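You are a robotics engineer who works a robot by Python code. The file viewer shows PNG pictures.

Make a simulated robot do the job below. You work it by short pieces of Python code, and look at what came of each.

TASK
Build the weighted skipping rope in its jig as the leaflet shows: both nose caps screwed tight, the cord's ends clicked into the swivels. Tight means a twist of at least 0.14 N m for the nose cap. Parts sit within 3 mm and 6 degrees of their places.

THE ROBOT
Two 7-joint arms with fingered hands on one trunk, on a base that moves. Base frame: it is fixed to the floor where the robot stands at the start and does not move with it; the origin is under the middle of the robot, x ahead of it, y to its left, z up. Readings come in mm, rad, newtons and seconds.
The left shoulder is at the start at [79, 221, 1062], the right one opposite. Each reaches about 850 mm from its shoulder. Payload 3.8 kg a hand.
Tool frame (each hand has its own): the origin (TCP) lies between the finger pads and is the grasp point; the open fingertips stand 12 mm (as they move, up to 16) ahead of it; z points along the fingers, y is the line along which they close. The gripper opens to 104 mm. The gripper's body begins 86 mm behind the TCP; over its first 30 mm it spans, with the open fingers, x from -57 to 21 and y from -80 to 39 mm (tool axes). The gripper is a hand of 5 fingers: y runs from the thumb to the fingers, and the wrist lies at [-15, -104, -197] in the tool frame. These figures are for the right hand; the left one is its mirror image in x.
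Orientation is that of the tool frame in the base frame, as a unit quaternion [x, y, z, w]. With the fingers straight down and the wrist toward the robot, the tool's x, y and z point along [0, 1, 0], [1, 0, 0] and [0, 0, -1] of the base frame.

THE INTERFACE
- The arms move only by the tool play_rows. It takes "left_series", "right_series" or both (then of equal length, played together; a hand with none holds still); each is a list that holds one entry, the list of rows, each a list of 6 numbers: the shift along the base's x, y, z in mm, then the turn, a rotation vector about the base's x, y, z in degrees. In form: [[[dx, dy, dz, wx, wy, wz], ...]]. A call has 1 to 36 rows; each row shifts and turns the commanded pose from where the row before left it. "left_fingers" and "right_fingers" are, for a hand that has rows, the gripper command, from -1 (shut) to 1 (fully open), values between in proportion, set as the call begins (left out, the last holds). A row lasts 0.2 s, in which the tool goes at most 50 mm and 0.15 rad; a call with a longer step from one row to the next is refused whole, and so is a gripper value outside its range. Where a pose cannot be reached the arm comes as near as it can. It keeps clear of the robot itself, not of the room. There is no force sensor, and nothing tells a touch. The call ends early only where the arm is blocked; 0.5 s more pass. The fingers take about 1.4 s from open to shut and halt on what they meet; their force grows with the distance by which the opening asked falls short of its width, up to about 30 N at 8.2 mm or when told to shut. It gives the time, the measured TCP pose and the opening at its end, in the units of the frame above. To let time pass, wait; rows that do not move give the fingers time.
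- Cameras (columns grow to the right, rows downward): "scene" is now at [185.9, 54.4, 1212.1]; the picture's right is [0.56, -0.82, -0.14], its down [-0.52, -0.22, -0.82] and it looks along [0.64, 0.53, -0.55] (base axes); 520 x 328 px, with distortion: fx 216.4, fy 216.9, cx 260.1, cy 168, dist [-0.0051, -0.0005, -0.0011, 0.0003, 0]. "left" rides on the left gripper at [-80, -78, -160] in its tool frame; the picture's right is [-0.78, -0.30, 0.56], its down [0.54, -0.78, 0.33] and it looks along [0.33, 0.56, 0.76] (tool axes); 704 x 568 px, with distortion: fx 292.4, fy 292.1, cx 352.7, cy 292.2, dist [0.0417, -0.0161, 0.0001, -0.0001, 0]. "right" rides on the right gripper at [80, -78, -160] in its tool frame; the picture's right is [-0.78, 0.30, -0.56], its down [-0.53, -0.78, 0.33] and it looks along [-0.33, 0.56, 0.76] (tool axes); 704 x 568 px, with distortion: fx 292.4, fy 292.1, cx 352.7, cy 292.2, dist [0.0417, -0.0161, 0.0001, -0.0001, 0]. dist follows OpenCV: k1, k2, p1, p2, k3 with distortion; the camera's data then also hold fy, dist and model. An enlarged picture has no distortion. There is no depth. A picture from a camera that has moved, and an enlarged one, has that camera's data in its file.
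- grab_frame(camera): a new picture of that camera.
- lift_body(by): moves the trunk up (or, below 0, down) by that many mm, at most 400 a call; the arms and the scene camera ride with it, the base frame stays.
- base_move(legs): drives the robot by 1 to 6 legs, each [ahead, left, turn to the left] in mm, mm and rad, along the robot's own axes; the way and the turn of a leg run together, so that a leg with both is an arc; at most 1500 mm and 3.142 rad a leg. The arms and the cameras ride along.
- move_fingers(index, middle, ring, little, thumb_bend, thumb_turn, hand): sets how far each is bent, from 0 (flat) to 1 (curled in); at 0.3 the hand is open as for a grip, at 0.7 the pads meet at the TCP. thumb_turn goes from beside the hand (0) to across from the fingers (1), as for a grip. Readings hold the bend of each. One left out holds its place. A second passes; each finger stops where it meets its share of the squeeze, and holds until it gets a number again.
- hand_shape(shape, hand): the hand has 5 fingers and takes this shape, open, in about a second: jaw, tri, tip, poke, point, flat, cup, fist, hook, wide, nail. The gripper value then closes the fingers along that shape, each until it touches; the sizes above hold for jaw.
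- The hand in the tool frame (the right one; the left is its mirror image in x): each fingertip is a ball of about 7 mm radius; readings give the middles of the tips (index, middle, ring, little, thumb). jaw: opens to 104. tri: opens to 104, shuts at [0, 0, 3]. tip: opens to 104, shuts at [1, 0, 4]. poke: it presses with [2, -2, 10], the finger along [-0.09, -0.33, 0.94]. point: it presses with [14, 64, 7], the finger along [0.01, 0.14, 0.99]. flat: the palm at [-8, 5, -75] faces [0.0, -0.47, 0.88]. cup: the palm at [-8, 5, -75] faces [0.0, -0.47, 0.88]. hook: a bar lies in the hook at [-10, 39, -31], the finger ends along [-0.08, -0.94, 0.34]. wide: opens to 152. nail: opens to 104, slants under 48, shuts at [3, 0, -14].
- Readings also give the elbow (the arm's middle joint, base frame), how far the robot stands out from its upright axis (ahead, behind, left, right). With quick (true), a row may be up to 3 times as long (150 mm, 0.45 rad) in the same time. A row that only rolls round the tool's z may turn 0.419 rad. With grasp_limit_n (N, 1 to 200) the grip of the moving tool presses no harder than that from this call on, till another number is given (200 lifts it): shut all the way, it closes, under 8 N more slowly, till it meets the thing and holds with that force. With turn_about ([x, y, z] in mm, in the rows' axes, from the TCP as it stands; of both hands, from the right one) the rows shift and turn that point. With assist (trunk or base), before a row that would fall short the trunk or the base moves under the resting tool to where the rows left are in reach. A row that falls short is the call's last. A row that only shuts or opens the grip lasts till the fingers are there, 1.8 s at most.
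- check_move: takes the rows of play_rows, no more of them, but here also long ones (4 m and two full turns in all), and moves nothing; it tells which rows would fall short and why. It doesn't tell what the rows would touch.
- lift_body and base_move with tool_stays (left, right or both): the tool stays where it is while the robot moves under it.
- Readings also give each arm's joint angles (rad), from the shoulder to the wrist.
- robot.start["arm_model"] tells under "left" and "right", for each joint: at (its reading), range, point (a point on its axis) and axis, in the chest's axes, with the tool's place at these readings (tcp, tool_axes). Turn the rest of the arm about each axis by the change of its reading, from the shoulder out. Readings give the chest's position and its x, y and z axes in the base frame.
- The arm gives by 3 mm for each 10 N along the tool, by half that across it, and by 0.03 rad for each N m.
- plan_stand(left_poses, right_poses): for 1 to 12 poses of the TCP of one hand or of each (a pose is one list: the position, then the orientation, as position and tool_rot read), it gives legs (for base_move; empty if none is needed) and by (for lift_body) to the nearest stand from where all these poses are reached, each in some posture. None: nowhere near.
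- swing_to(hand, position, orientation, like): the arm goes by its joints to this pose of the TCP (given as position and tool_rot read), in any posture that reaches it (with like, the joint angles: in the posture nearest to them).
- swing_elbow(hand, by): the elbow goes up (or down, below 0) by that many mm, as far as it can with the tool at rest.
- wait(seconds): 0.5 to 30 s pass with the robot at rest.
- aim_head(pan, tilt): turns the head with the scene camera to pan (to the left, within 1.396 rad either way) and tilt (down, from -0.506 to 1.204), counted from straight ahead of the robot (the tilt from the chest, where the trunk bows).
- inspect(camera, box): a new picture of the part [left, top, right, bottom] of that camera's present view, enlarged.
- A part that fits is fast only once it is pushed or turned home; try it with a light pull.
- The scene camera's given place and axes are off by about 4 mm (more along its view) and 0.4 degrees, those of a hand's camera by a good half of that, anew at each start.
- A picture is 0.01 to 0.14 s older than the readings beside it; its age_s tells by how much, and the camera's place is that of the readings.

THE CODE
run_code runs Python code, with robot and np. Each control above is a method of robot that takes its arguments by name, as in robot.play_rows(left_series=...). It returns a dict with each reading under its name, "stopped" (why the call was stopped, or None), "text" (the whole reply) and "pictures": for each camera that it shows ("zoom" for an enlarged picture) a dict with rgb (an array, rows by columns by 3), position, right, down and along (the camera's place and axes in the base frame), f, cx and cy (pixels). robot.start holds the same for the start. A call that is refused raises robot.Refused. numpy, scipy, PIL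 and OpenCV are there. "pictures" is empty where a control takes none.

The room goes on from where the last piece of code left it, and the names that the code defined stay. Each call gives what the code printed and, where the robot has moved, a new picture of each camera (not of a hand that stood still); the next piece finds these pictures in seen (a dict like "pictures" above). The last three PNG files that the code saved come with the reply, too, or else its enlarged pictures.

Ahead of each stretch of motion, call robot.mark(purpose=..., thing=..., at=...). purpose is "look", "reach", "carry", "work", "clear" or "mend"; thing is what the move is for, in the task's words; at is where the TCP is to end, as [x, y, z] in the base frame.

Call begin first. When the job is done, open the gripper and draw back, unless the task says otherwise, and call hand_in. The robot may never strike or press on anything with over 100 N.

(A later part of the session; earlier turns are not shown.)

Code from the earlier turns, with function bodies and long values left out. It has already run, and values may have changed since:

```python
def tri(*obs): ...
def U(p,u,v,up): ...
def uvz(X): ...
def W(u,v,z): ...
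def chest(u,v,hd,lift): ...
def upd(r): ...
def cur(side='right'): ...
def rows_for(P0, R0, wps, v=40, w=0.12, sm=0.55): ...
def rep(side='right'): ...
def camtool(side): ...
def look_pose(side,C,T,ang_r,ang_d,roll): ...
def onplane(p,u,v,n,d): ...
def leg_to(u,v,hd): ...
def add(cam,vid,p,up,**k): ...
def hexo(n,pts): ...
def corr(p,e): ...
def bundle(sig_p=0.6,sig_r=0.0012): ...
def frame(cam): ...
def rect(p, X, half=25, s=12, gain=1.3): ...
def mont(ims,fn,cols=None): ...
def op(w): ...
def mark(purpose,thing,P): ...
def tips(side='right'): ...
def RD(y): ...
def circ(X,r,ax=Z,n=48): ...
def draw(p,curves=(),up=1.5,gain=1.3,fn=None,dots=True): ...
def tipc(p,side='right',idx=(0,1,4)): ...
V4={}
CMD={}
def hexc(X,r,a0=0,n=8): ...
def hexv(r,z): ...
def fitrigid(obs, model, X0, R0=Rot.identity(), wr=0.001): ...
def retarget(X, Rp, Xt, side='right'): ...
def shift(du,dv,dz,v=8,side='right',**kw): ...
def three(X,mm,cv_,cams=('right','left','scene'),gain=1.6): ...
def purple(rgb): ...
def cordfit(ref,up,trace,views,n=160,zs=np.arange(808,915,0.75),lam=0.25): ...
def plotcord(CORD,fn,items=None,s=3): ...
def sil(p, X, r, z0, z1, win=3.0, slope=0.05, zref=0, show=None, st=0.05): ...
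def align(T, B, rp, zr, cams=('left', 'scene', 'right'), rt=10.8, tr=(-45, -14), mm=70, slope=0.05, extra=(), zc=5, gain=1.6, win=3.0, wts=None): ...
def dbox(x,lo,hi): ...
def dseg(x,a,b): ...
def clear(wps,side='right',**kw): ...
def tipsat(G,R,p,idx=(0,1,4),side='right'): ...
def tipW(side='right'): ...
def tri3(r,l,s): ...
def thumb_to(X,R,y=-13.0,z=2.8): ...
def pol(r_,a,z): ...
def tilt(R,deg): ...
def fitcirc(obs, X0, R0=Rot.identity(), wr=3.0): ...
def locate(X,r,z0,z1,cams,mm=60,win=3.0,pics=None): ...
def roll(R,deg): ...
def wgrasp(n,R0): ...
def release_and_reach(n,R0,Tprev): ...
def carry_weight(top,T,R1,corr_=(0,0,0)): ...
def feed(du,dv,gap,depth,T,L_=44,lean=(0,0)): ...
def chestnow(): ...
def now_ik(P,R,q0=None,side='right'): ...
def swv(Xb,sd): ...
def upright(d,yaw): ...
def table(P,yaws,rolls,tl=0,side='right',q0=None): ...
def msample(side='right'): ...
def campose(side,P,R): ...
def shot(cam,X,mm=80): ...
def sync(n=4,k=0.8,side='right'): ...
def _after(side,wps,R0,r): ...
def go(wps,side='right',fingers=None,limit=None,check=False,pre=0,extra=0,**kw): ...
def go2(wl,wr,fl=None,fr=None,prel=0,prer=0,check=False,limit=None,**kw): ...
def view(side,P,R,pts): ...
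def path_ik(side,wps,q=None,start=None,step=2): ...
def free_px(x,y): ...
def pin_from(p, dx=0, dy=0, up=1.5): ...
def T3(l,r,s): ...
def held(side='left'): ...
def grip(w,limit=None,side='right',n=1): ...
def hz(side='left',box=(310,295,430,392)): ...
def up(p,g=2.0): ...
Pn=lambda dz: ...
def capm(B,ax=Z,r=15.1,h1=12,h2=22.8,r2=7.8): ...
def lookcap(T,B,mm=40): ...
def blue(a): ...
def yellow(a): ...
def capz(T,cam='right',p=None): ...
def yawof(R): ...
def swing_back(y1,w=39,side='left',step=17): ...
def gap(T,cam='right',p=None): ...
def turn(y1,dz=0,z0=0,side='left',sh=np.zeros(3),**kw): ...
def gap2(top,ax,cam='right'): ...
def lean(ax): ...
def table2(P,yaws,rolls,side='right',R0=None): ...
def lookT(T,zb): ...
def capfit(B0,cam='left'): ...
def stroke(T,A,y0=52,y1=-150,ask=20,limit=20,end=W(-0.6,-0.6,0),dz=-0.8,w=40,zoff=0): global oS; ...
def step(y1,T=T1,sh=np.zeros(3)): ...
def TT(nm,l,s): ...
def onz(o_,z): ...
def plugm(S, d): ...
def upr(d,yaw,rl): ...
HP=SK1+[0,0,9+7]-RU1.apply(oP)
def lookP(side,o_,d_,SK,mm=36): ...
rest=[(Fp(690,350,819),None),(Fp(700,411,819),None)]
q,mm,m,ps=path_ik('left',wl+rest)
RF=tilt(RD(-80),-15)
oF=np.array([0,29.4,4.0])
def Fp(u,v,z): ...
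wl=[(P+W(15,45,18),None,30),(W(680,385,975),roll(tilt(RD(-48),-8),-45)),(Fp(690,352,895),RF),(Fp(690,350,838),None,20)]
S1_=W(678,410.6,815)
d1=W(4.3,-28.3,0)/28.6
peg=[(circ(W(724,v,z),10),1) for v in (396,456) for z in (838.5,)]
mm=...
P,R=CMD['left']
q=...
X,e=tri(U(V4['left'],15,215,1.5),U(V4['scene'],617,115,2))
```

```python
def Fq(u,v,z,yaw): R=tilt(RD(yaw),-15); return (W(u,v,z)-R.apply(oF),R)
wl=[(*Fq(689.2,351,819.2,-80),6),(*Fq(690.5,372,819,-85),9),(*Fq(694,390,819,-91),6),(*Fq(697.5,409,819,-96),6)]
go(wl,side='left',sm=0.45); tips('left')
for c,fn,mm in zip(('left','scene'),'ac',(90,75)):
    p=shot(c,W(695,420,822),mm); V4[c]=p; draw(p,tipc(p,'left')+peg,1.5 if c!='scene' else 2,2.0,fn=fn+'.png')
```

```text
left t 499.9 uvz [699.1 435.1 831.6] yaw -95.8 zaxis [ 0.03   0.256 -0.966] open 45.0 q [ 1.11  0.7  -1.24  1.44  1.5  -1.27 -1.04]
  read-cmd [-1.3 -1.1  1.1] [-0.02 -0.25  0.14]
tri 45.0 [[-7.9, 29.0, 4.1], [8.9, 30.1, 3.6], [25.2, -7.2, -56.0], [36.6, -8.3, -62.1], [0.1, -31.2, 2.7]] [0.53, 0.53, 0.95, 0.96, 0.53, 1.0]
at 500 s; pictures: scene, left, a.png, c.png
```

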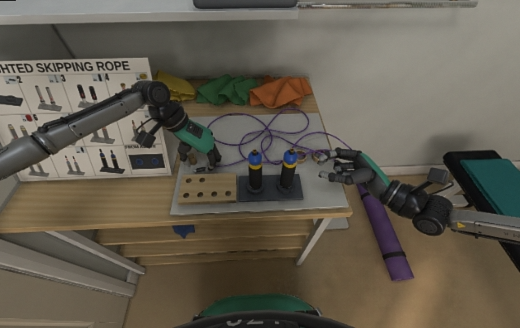

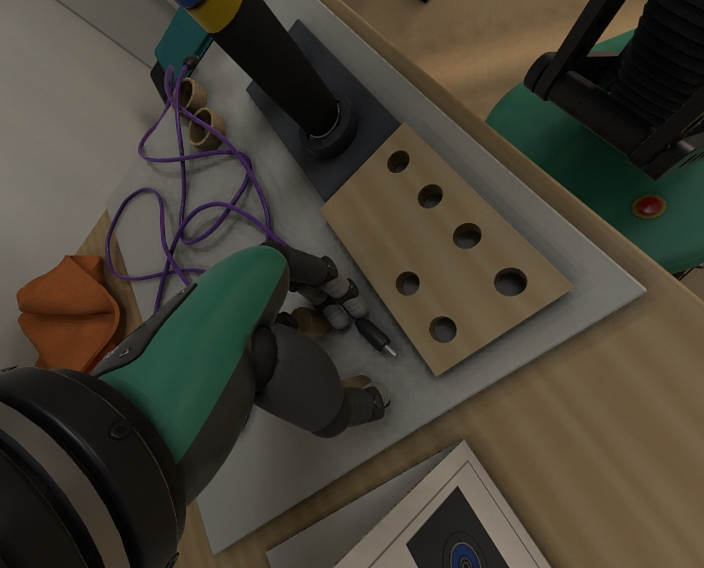

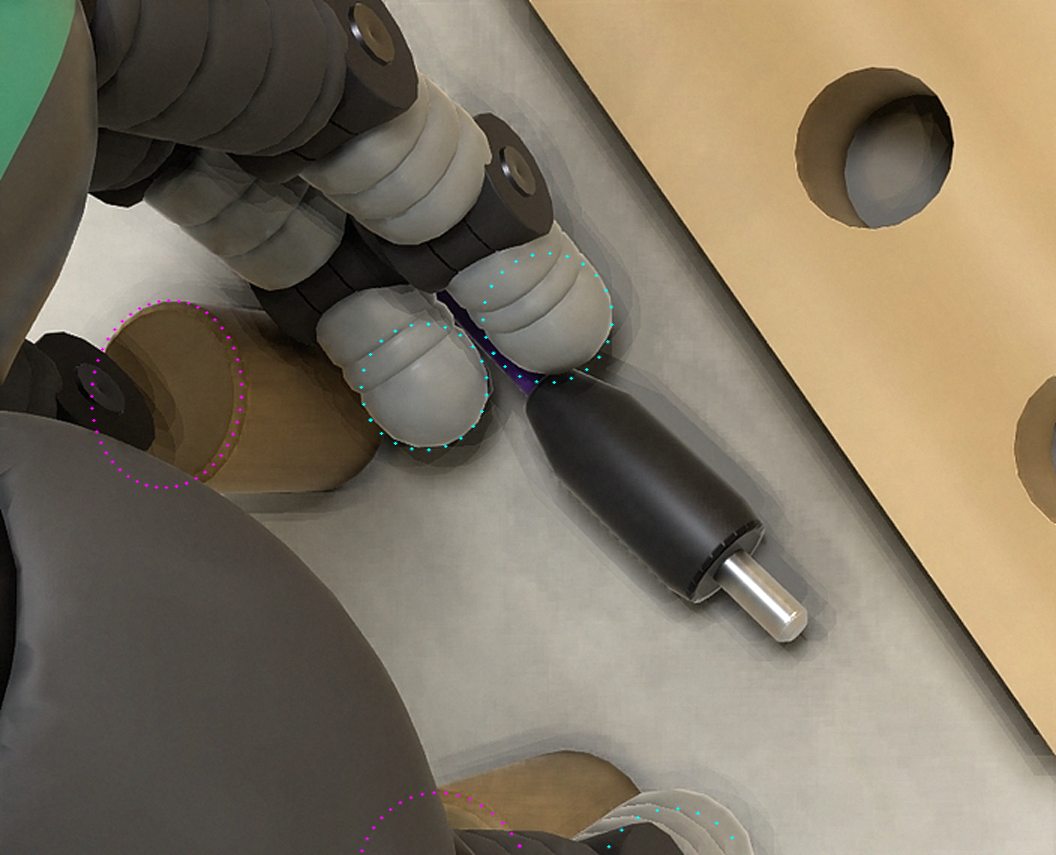

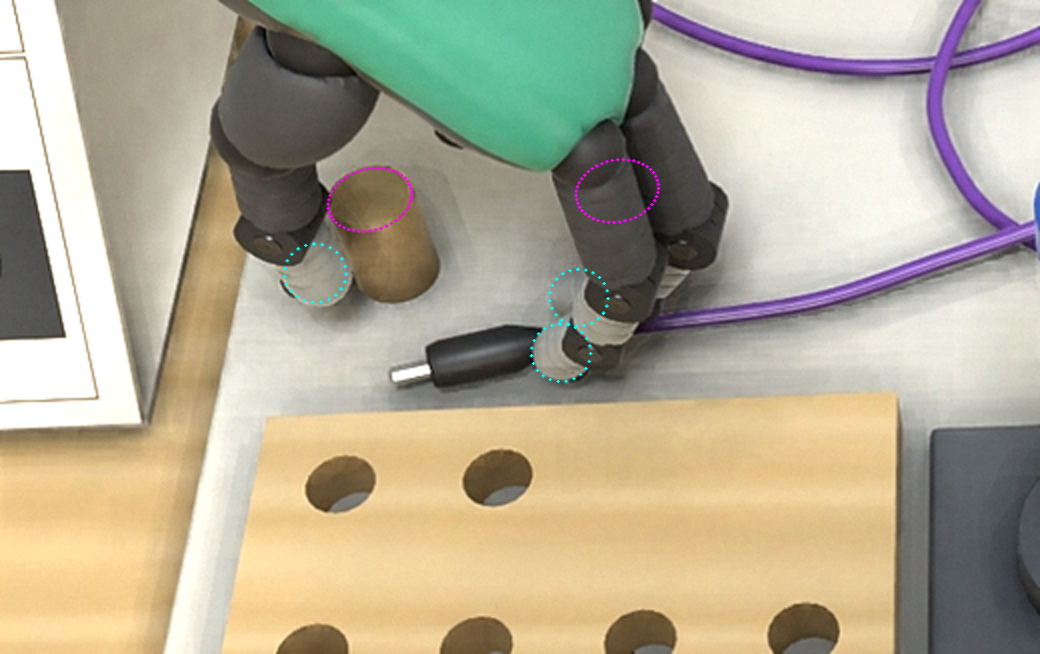

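```python
for nm,l,s in (('tip',(793,627),(392,376)),('sh',(728,562),(430,365))):
    X,e=tri(U(V4['left'],*l,1.5),U(V4['scene'],*s,2)); print(nm,uvz(X),e,uvz(onz(U(V4['left'],*l,1.5),815)),uvz(onz(U(V4['scene'],*s,2),815)))
print('rear',uvz(onz(U(V4['left'],550,388,1.5),815)))
for q in ((530,5),(800,380),(1050,745)): print('edge',uvz(onz(U(V4['left'],*q,1.5),825)))
print([uvz(t) for t in tipW('left')])
```

```text
tip [687.2 451.4 815.2] [0.1, 0.1] [687.1 451.5 815. ] [687.4 451.5 815. ]
sh [688.9 442.4 816.5] [0.3, 0.3] [689.2 442.3 815. ] [690.3 442.7 815. ]
rear [695.3 415.4 815. ]
edge [669.7 383.7 825. ]
edge [669.1 434.1 825. ]
edge [669.6 474.4 825. ]
[array([689.7, 410.2, 819. ]), array([706.3, 407.3, 819.2]), array([724.6, 426.1, 886.4]), array([735.9, 424.4, 892.6]), array([703.7, 466.9, 835.9])]
at 500 s; pictures: none, as the robot has not moved
```

```python
oI=np.array([-8.4,29.4,4.0])
def Iq(u,v,z,yaw,rl): R=roll(tilt(RD(yaw),-15),rl); return (W(u,v,z)-R.apply(oI),R)
P,R=CMD['left']; print(uvz(P+R.apply(oI)))
wl=[(*Iq(690.5,410.5,818.6,-88,22),4),(*Iq(697.5,411.0,818.4,-85,27),3)]
clear(wl,side='left'); go(wl,side='left',w=0.1); tips('left')
for c,fn,mm in zip(('left','scene'),'ac',(90,75)):
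    p=shot(c,W(695,420,822),mm); V4[c]=p; draw(p,tipc(p,'left')+peg,1.5 if c!='scene' else 2,2.0,fn=fn+'.png')
```

```text
[689.1 409.9 819. ]
clearance {'shelf': 114, 'tray': 144, 'leaflet': 31, 'handles': 82, 'other': 222, 'mat': 32}
left t 501.7 uvz [700.6 437.1 832.4] yaw -85.2 zaxis [ 0.432  0.26  -0.863] open 44.8 q [ 0.99  0.93 -1.27  1.87  1.02 -0.88 -0.74]
  read-cmd [-0.3 -0.8 -0.7] [-0.5  -0.05 -0.21]
tri 44.8 [[-7.9, 29.0, 4.1], [7.7, 29.7, 3.8], [25.2, -7.2, -56.0], [36.6, -8.3, -62.1], [0.1, -31.2, 2.7]] [0.53, 0.53, 0.95, 0.96, 0.53, 1.0]
at 502 s; pictures: scene, left, a.png, c.png
```

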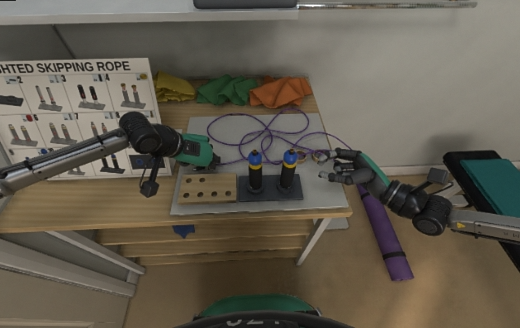

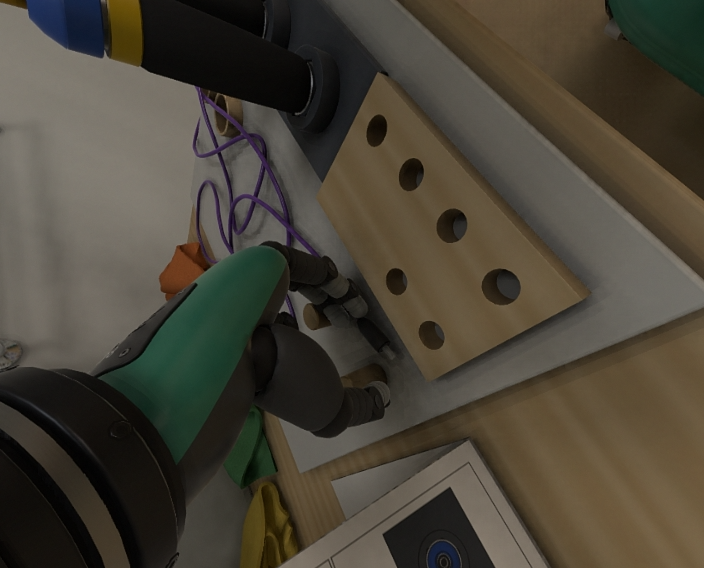

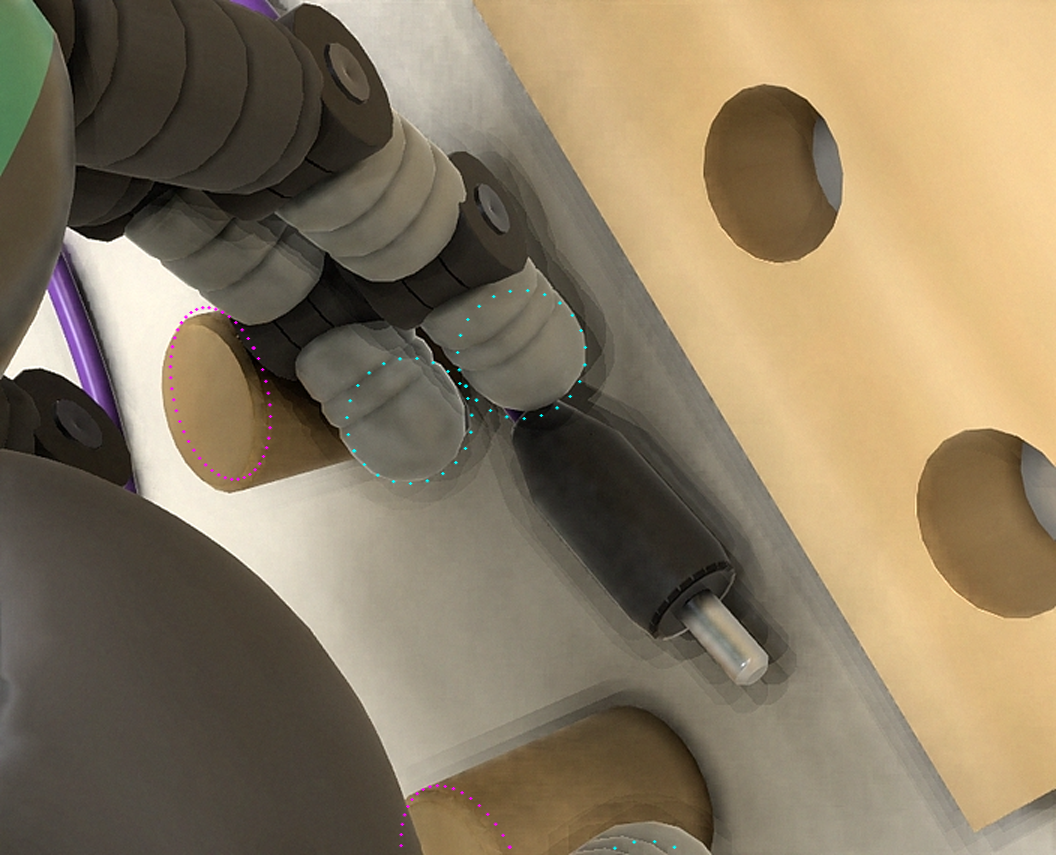

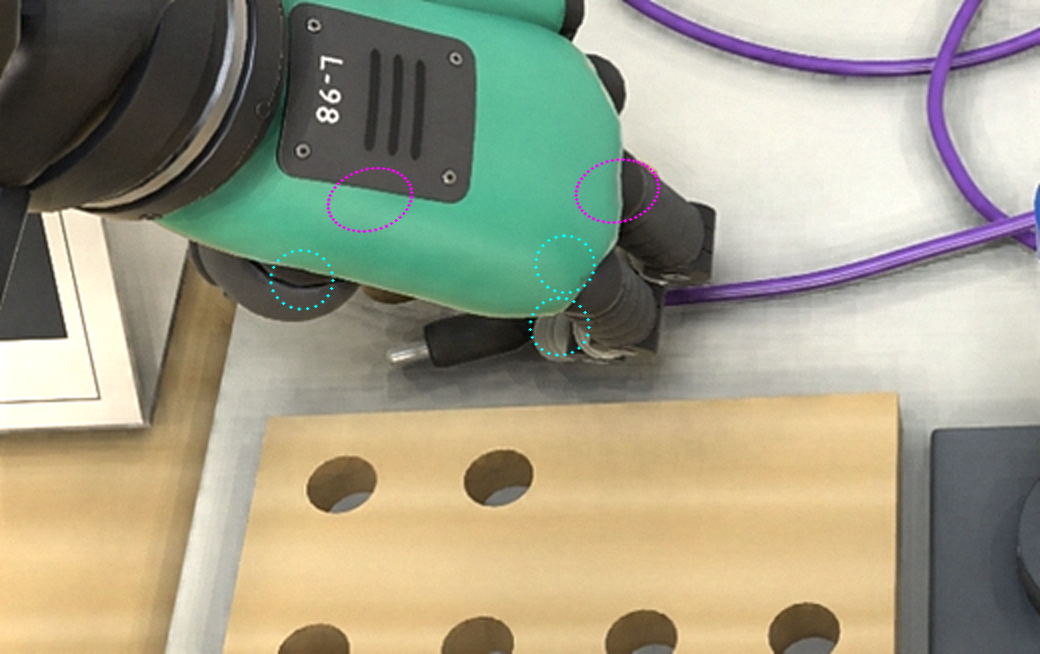

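```python
P,R=CMD['left']; RE1=tilt(RD(-4),-1.5); HG=W(700.3,428.3,838)
wl=[(P+W(-5,-5,14),None,10),(P+W(-8,-6,42),roll(tilt(RD(-72),-12),20),25),(W(698,428,878),RE1),(HG,None,14)]
clear(wl,side='left'); go(wl,side='left',check=True)
mark('reach','left cord plug',W(700.3,428.3,821)); go(wl,side='left',fingers=op(18),w=0.135); tips('left')
S1_=W(696,444,815); d1=W(6,-27.5,0)/28.15
for c,fn,mm in zip(('left','scene'),'ac',(70,75)):
    p=shot(c,W(700,428,824),mm); V4[c]=p; draw(p,plugm(S1_,d1)+tipc(p,'left')+peg+[(np.array([W(669.3,v,825) for v in range(380,476,3)]),3)],1.5 if c!='scene' else 2,2.0,fn=fn+'.png')
```

```text
clearance {'shelf': 186, 'tray': 211, 'leaflet': 26, 'handles': 38, 'other': 205, 'mat': 34}
19 rows: every row is in reach
left t 505.7 uvz [699.5 425.8 838.1] yaw -4.2 zaxis [-0.019  0.006 -1.   ] open 18.4 q [ 0.77  0.81 -1.04  1.93  0.47 -1.22  0.96]
  read-cmd [-0.8 -2.5  0.1] [ 0.3  -0.34 -0.24]
tri 18.4 [[-7.2, 16.0, 3.3], [9.0, 15.6, 2.7], [25.3, -6.9, -55.4], [36.6, -8.3, -62.1], [0.1, -16.7, 3.3]] [0.63, 0.63, 0.95, 0.96, 0.63, 1.0]
at 506 s; pictures: scene, left, a.png, c.png
```

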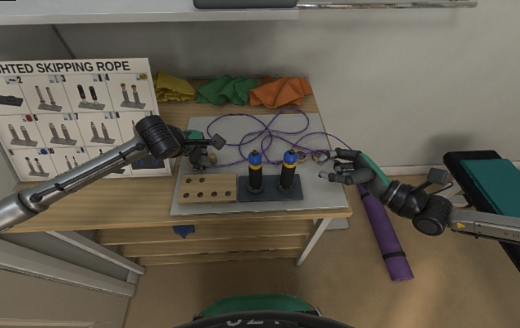

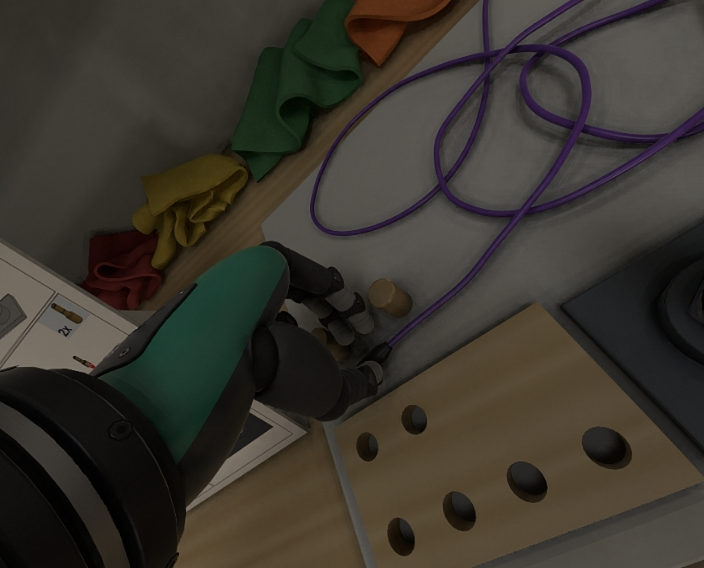

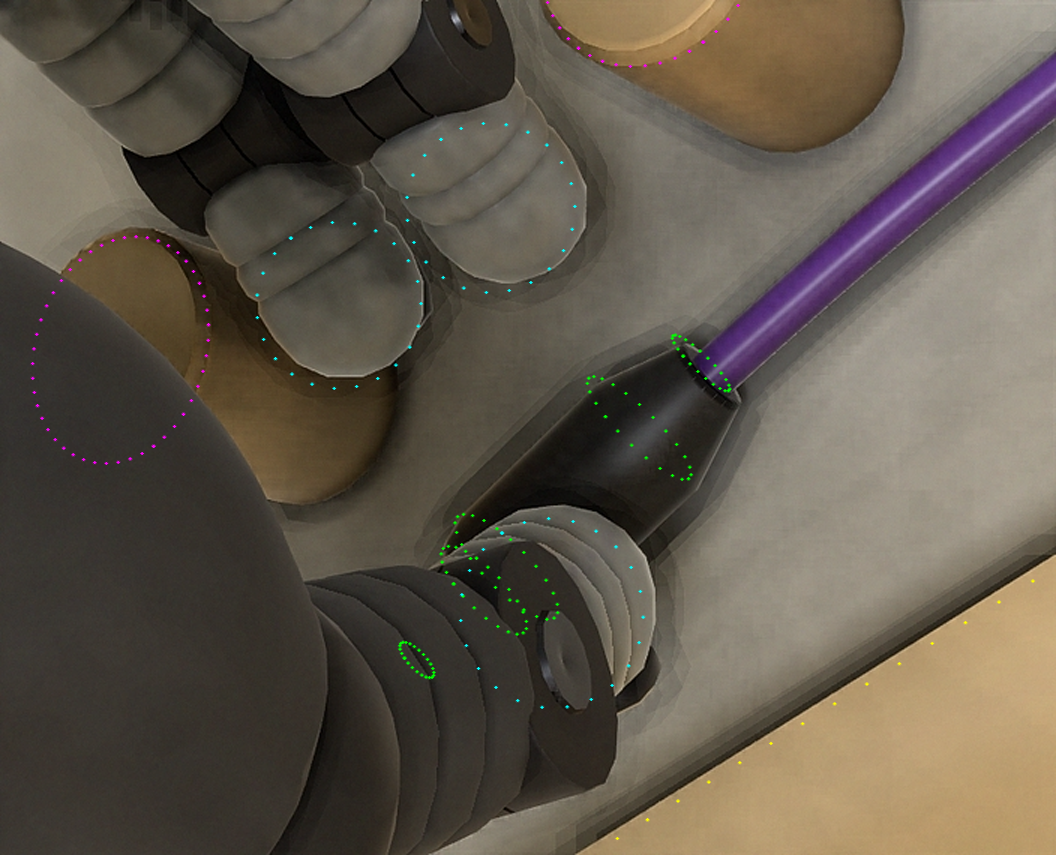

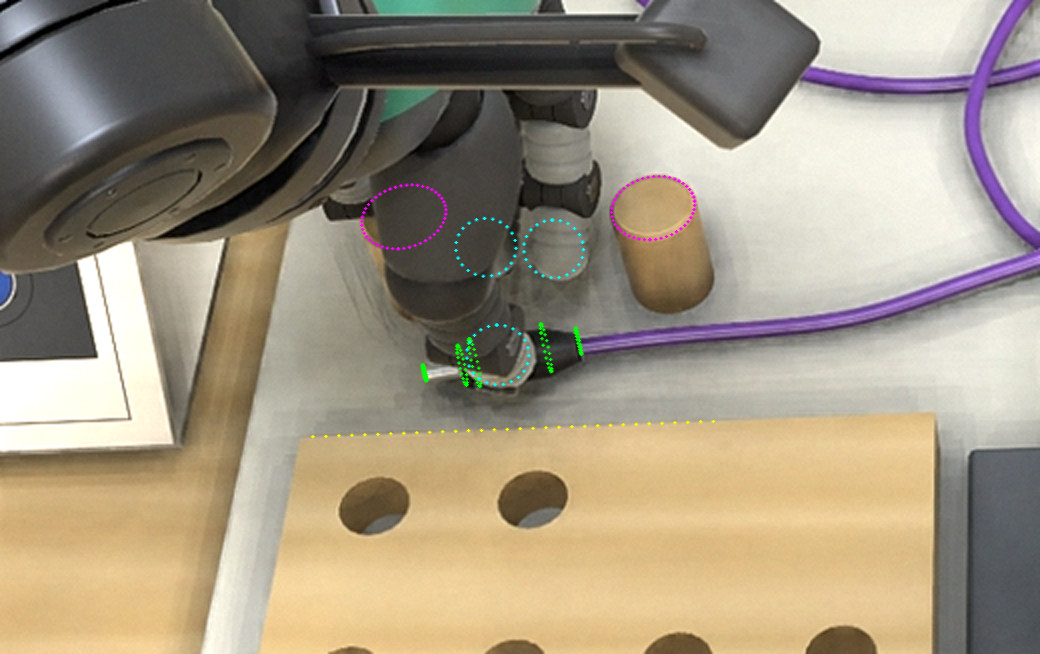

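```python
G1=W(702.4,429.0,820.8)
go([(W(700.5,429,826),None,7),(G1,None,3)],side='left',sm=0.4); tips('left'); grip(5,limit=4,side='left')
P,R=CMD['left']; oP=np.array([15.5,-0.4,6.0]); dP=np.array([-1.,0,0])
for c,fn,mm in zip(('left','scene'),'ac',(40,75)):
    p=shot(c,P+R.apply([0,0,5]),mm); V4[c]=p; draw(p,plugm(P+R.apply(oP),R.apply(dP))+tipc(p,'left')+peg+[(np.array([W(669.3,v,825) for v in range(380,476,3)]),3)],1.5 if c!='scene' else 2,2.0,fn=fn+'.png')
```

```text
left t 507.1 uvz [699.3 429.4 821. ] yaw -4.2 zaxis [-0.019  0.006 -1.   ] open 18.4 q [ 0.77  0.81 -1.08  1.89  0.46 -1.18  0.98]
  read-cmd [-3.1  0.4  0.2] [ 0.3  -0.34 -0.24]
tri 18.4 [[-7.2, 16.0, 3.3], [9.0, 15.6, 2.7], [25.3, -6.9, -55.4], [36.6, -8.3, -62.1], [0.1, -16.7, 3.3]] [0.63, 0.63, 0.95, 0.96, 0.63, 1.0]
left t 508.2 uvz [699.3 429.4 821.1] yaw -4.2 zaxis [-0.019  0.006 -1.   ] open 12.0 q [ 0.77  0.81 -1.08  1.89  0.45 -1.18  0.98]
tri 12.0 [[-9.2, 13.4, 4.3], [9.3, 13.1, 2.7], [25.4, -7.1, -58.9], [35.9, -8.2, -65.4], [0.0, -10.6, 1.8]] [0.66, 0.66, 0.98, 0.99, 0.66, 1.0]
at 508 s; pictures: scene, left, a.png, c.png
```

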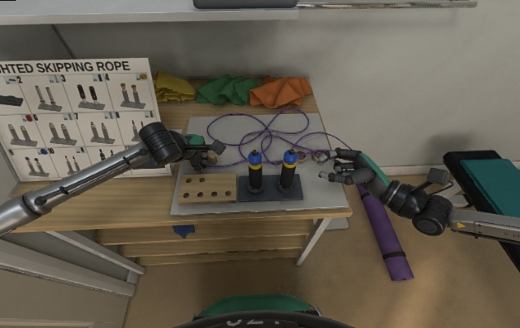

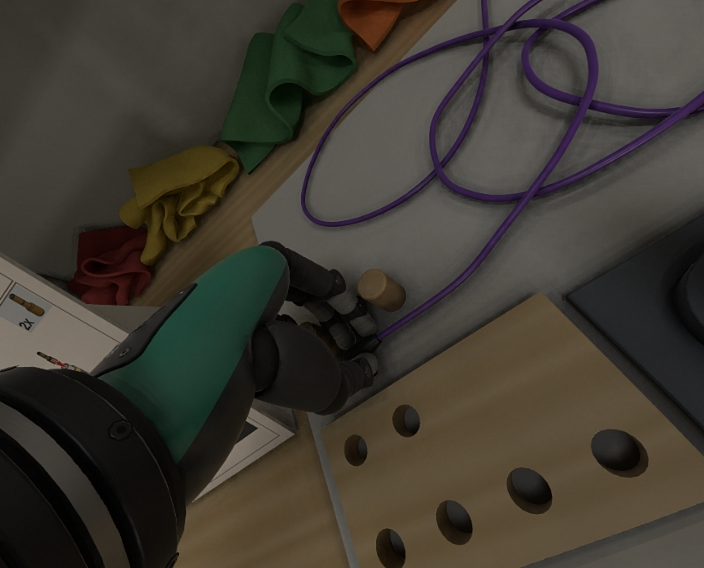

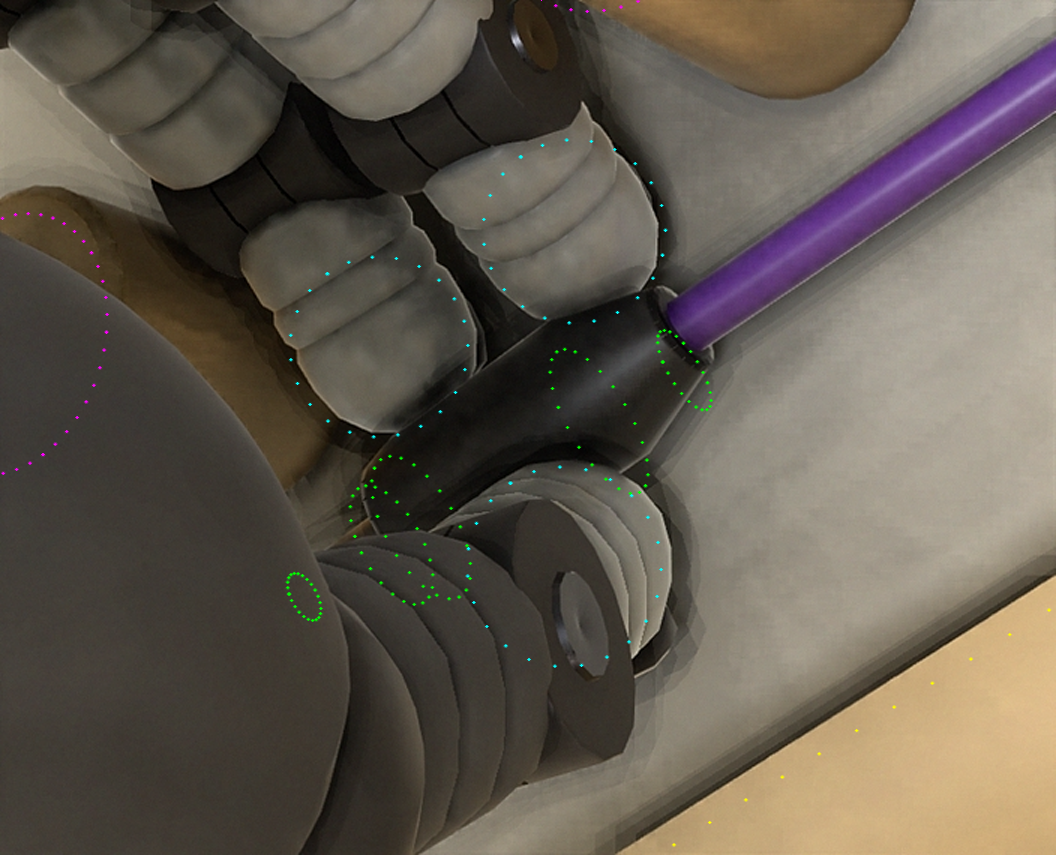

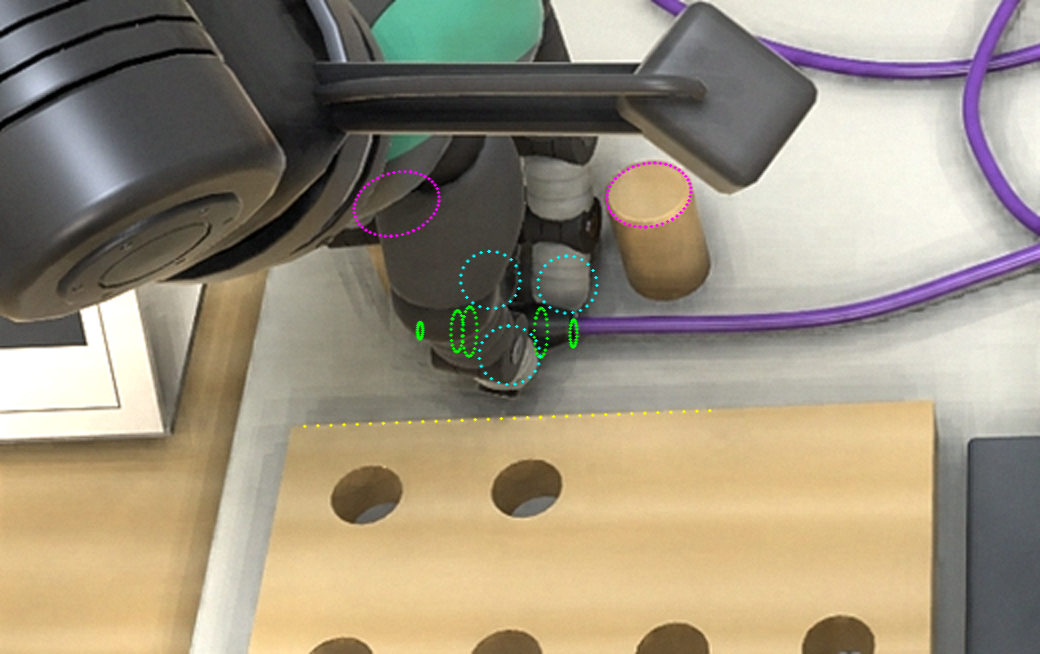

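```python
P,R=CMD['left']; RB=tilt(RD(-4),-9); oM=np.array([0,1.6,6.0]); HB=W(666.3,437,835)-RB.apply(oM); print(uvz(HB))
mark('mend','left cord plug, deeper grip on the block edge',HB-[0,0,7])
go([(P+W(-1,0,14),None,8),(P+W(-10,2,25),tilt(RD(-4),-4),10),(HB,RB,10)],side='left'); tips('left')
P,R=CMD['left']; oP=np.array([14.8,0.5,6.0]); dP=np.array([-1.,0.08,0]); dP/=np.linalg.norm(dP)
edge=[(np.array([W(669.3,v,825) for v in range(380,476,3)]),3)]
for c,fn,mm in zip(('left','right','scene'),'abc',(50,60,75)):
    p=shot(c,P+R.apply([0,0,5]),mm); V4[c]=p; draw(p,plugm(P+R.apply(oP),R.apply(dP))+tipc(p,'left')+peg+edge,1.5 if c!='scene' else 2,2.0,fn=fn+'.png')
```

```text
[665.7 437.  841.2]
left t 510.2 uvz [664.9 436.4 841.7] yaw -4.0 zaxis [-0.149  0.014 -0.989] open 11.4 q [ 0.78  0.86 -1.04  1.99  0.61 -1.31  0.94]
  read-cmd [-0.7 -0.6  0.5] [ 0.24 -0.36 -0.07]
tri 11.4 [[-9.2, 13.4, 4.3], [8.8, 11.8, 2.8], [24.8, -4.2, -61.6], [35.5, -6.7, -67.3], [0.0, -10.6, 1.8]] [0.66, 0.67, 0.99, 1.0, 0.66, 1.0]
at 510 s; pictures: scene, left, a.png, b.png, c.png
```

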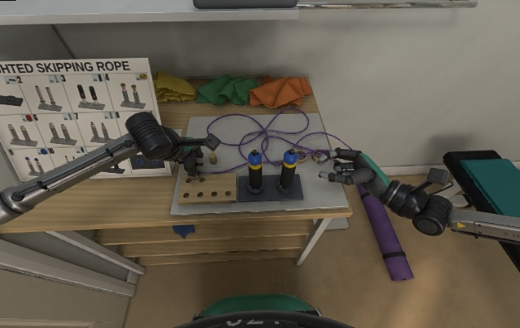

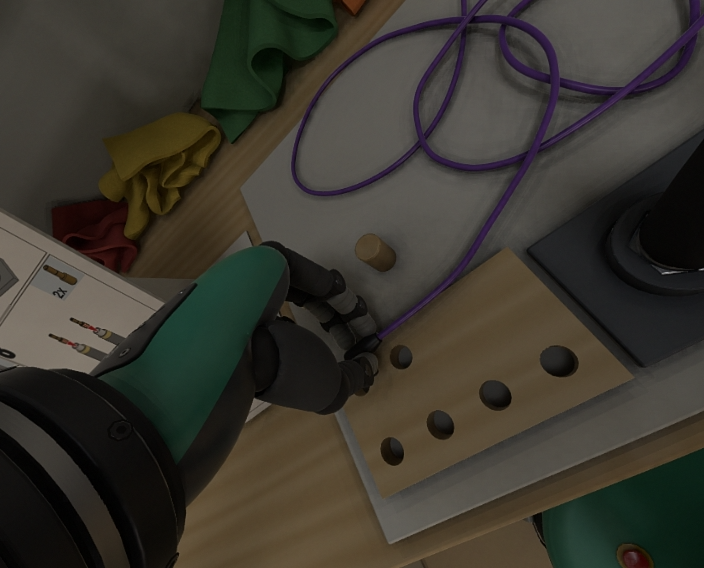

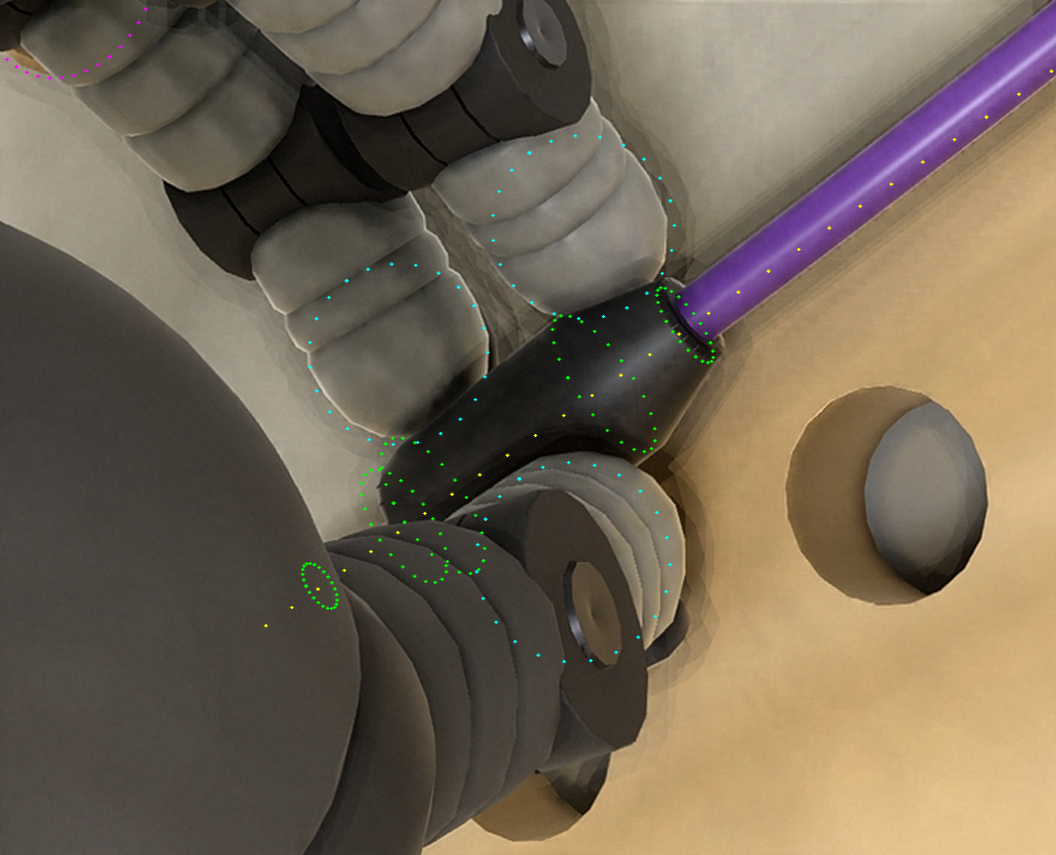

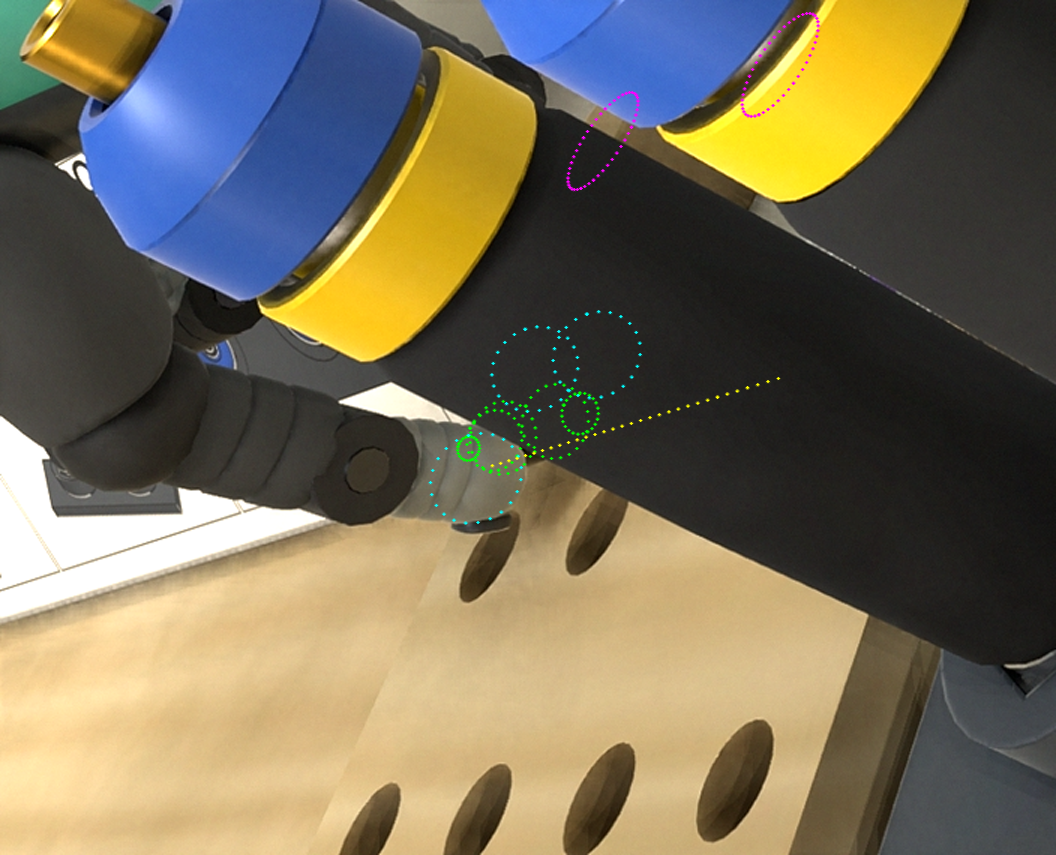

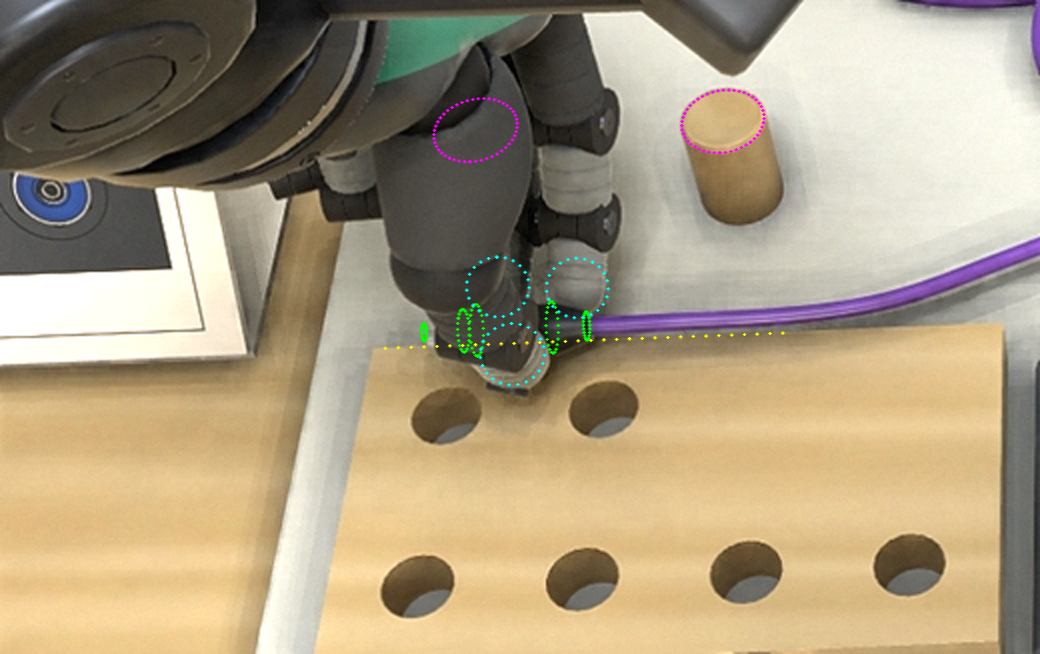

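```python
P,R=CMD['left']
go([(P+W(0.3,0,-9.3),None,3)],side='left',limit=2,extra=1); tips('left')
P,R=CMD['left']; oP=np.array([13.4,0.5,3.0])
for c,fn,mm in zip(('left','right','scene'),'abc',(50,60,75)):
    p=shot(c,P+R.apply([0,0,5]),mm); V4[c]=p; draw(p,plugm(P+R.apply(oP),R.apply(dP))+tipc(p,'left')+peg+edge,1.5 if c!='scene' else 2,2.0,fn=fn+'.png')
```

```text
left t 511.6 uvz [665.7 436.4 834.7] yaw -4.1 zaxis [-0.145  0.015 -0.989] open 11.2 q [ 0.77  0.86 -1.04  1.98  0.6  -1.3   0.94]
  read-cmd [-0.2 -0.6  2.8] [ 0.34 -0.6  -0.16]
tri 11.2 [[-9.2, 13.4, 4.3], [9.6, 11.4, 2.9], [25.0, -6.1, -59.7], [35.9, -7.3, -66.0], [0.4, -11.9, 3.0]] [0.66, 0.67, 0.98, 0.99, 0.66, 1.0]
at 512 s; pictures: scene, left, a.png, b.png, c.png
```

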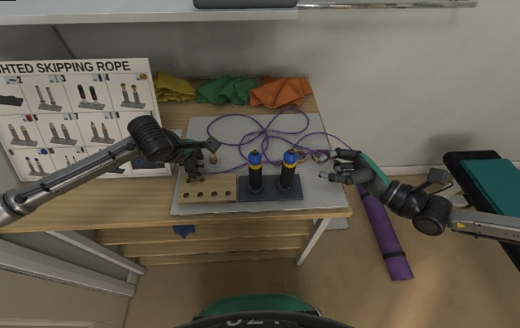

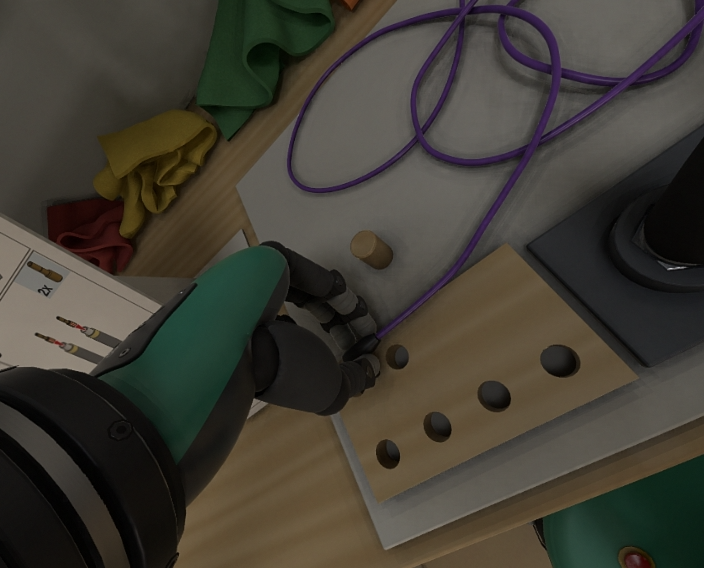

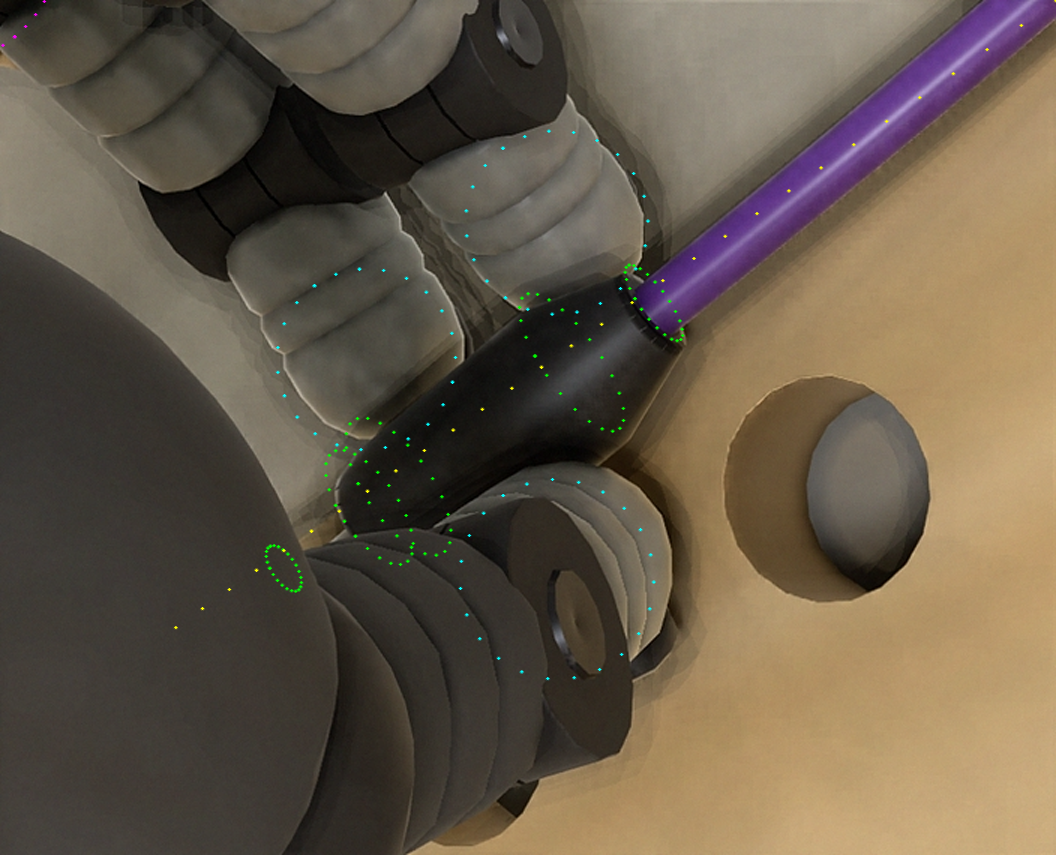

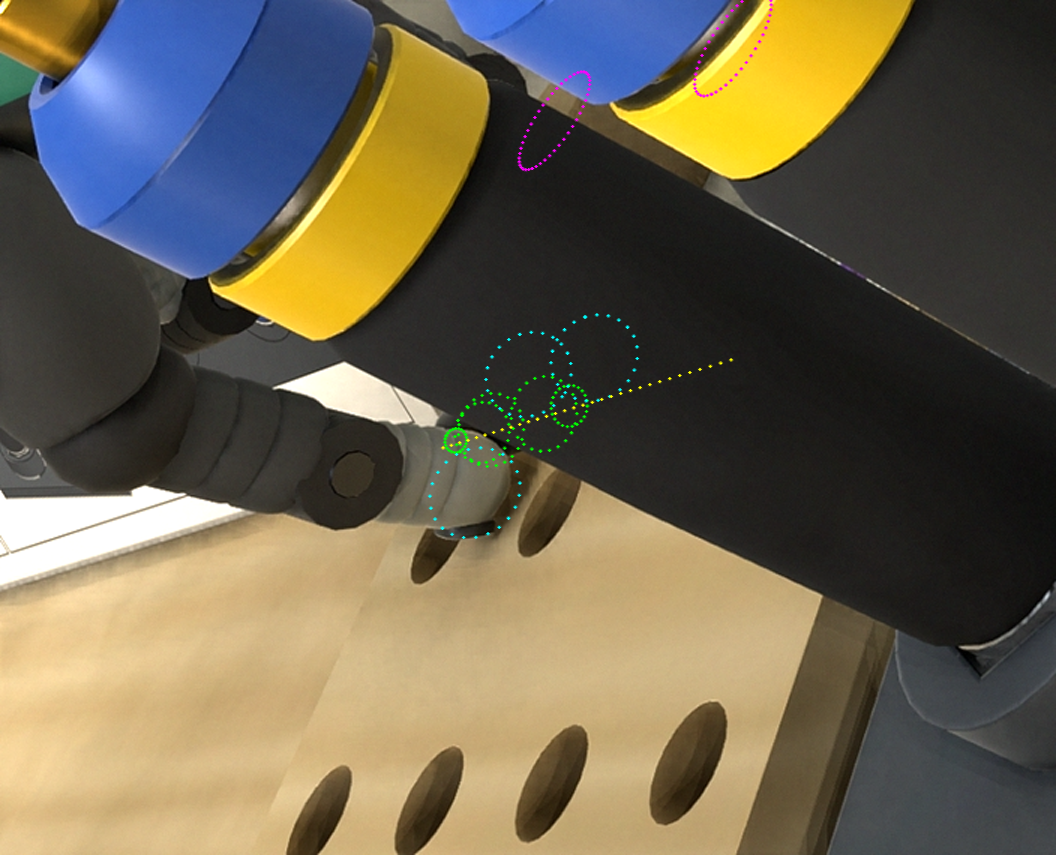

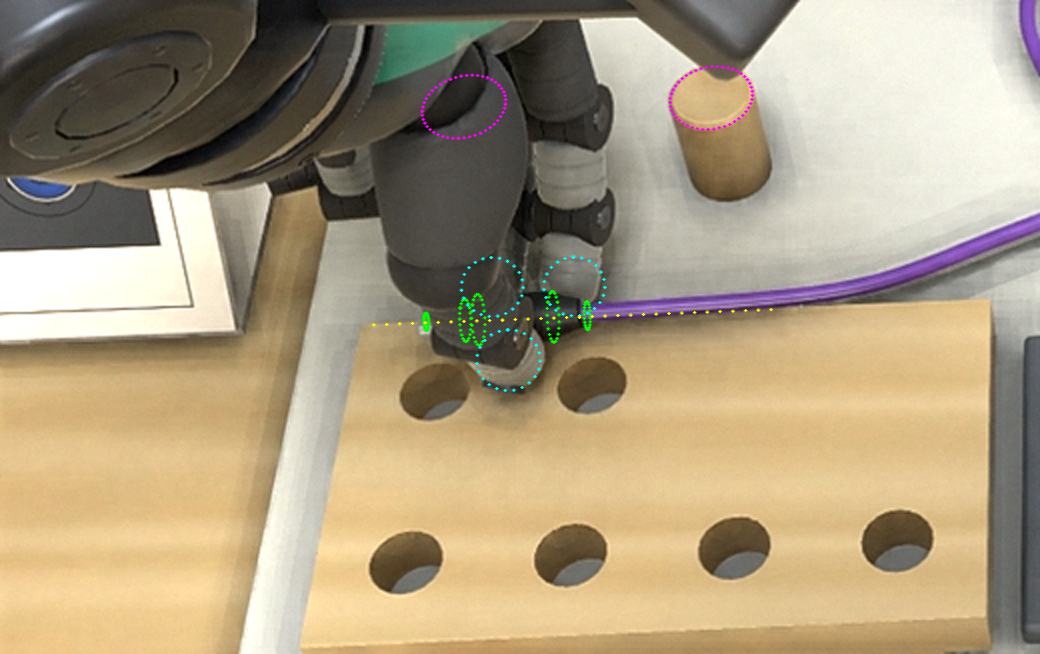

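```python
P,R=CMD['left']; oT=np.array([0,-12,10.]); RB2=tilt(RD(-4),-13.5); Pn=P+R.apply(oT)-RB2.apply(oT)
go([(Pn,RB2)],side='left',w=0.04); tips('left')
WL=W(668,440,885); mark('carry','left cord plug to its swivel',HP)
go([(Pn+[0,0,16],None,10),(WL,tilt(RD(0),-5),18)],side='left',limit=8,pre=2); tips('left')
P,R=CMD['left']
for c,fn,mm in zip(('left','right','scene'),'abc',(40,50,60)):
    p=shot(c,P+R.apply([0,0,5]),mm); V4[c]=p; draw(p,plugm(P+R.apply(oP),R.apply(dP))+tipc(p,'left'),1.5 if c!='scene' else 2,2.0,fn=fn+'.png')
```

```text
left t 512.9 uvz [664.6 436.4 831.9] yaw -4.1 zaxis [-0.226  0.016 -0.974] open 10.8 q [ 0.8   0.82 -1.03  1.92  0.69 -1.34  0.89]
  read-cmd [-1.9 -0.6  1.1] [ 0.02 -0.39 -0.1 ]
tri 10.8 [[-9.5, 12.1, 3.2], [9.2, 11.8, 3.2], [25.0, -6.1, -59.7], [35.9, -7.3, -66.0], [0.2, -12.7, 2.9]] [0.66, 0.67, 0.98, 0.99, 0.66, 1.0]
left t 514.8 uvz [665.4 438.  885.2] yaw -0.2 zaxis [-0.085  0.001 -0.996] open 9.7 q [ 0.82  0.9  -1.    2.09  0.6  -1.4   1.04]
  read-cmd [-2.6 -2.   0.2] [ 0.08 -0.1  -0.16]
tri 9.7 [[-8.2, 12.0, 4.2], [8.8, 10.6, 3.0], [25.0, -4.8, -65.0], [36.3, -5.7, -71.0], [0.1, -10.9, 2.7]] [0.66, 0.68, 1.0, 1.0, 0.67, 1.0]
at 515 s; pictures: scene, left, a.png, b.png, c.png
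```

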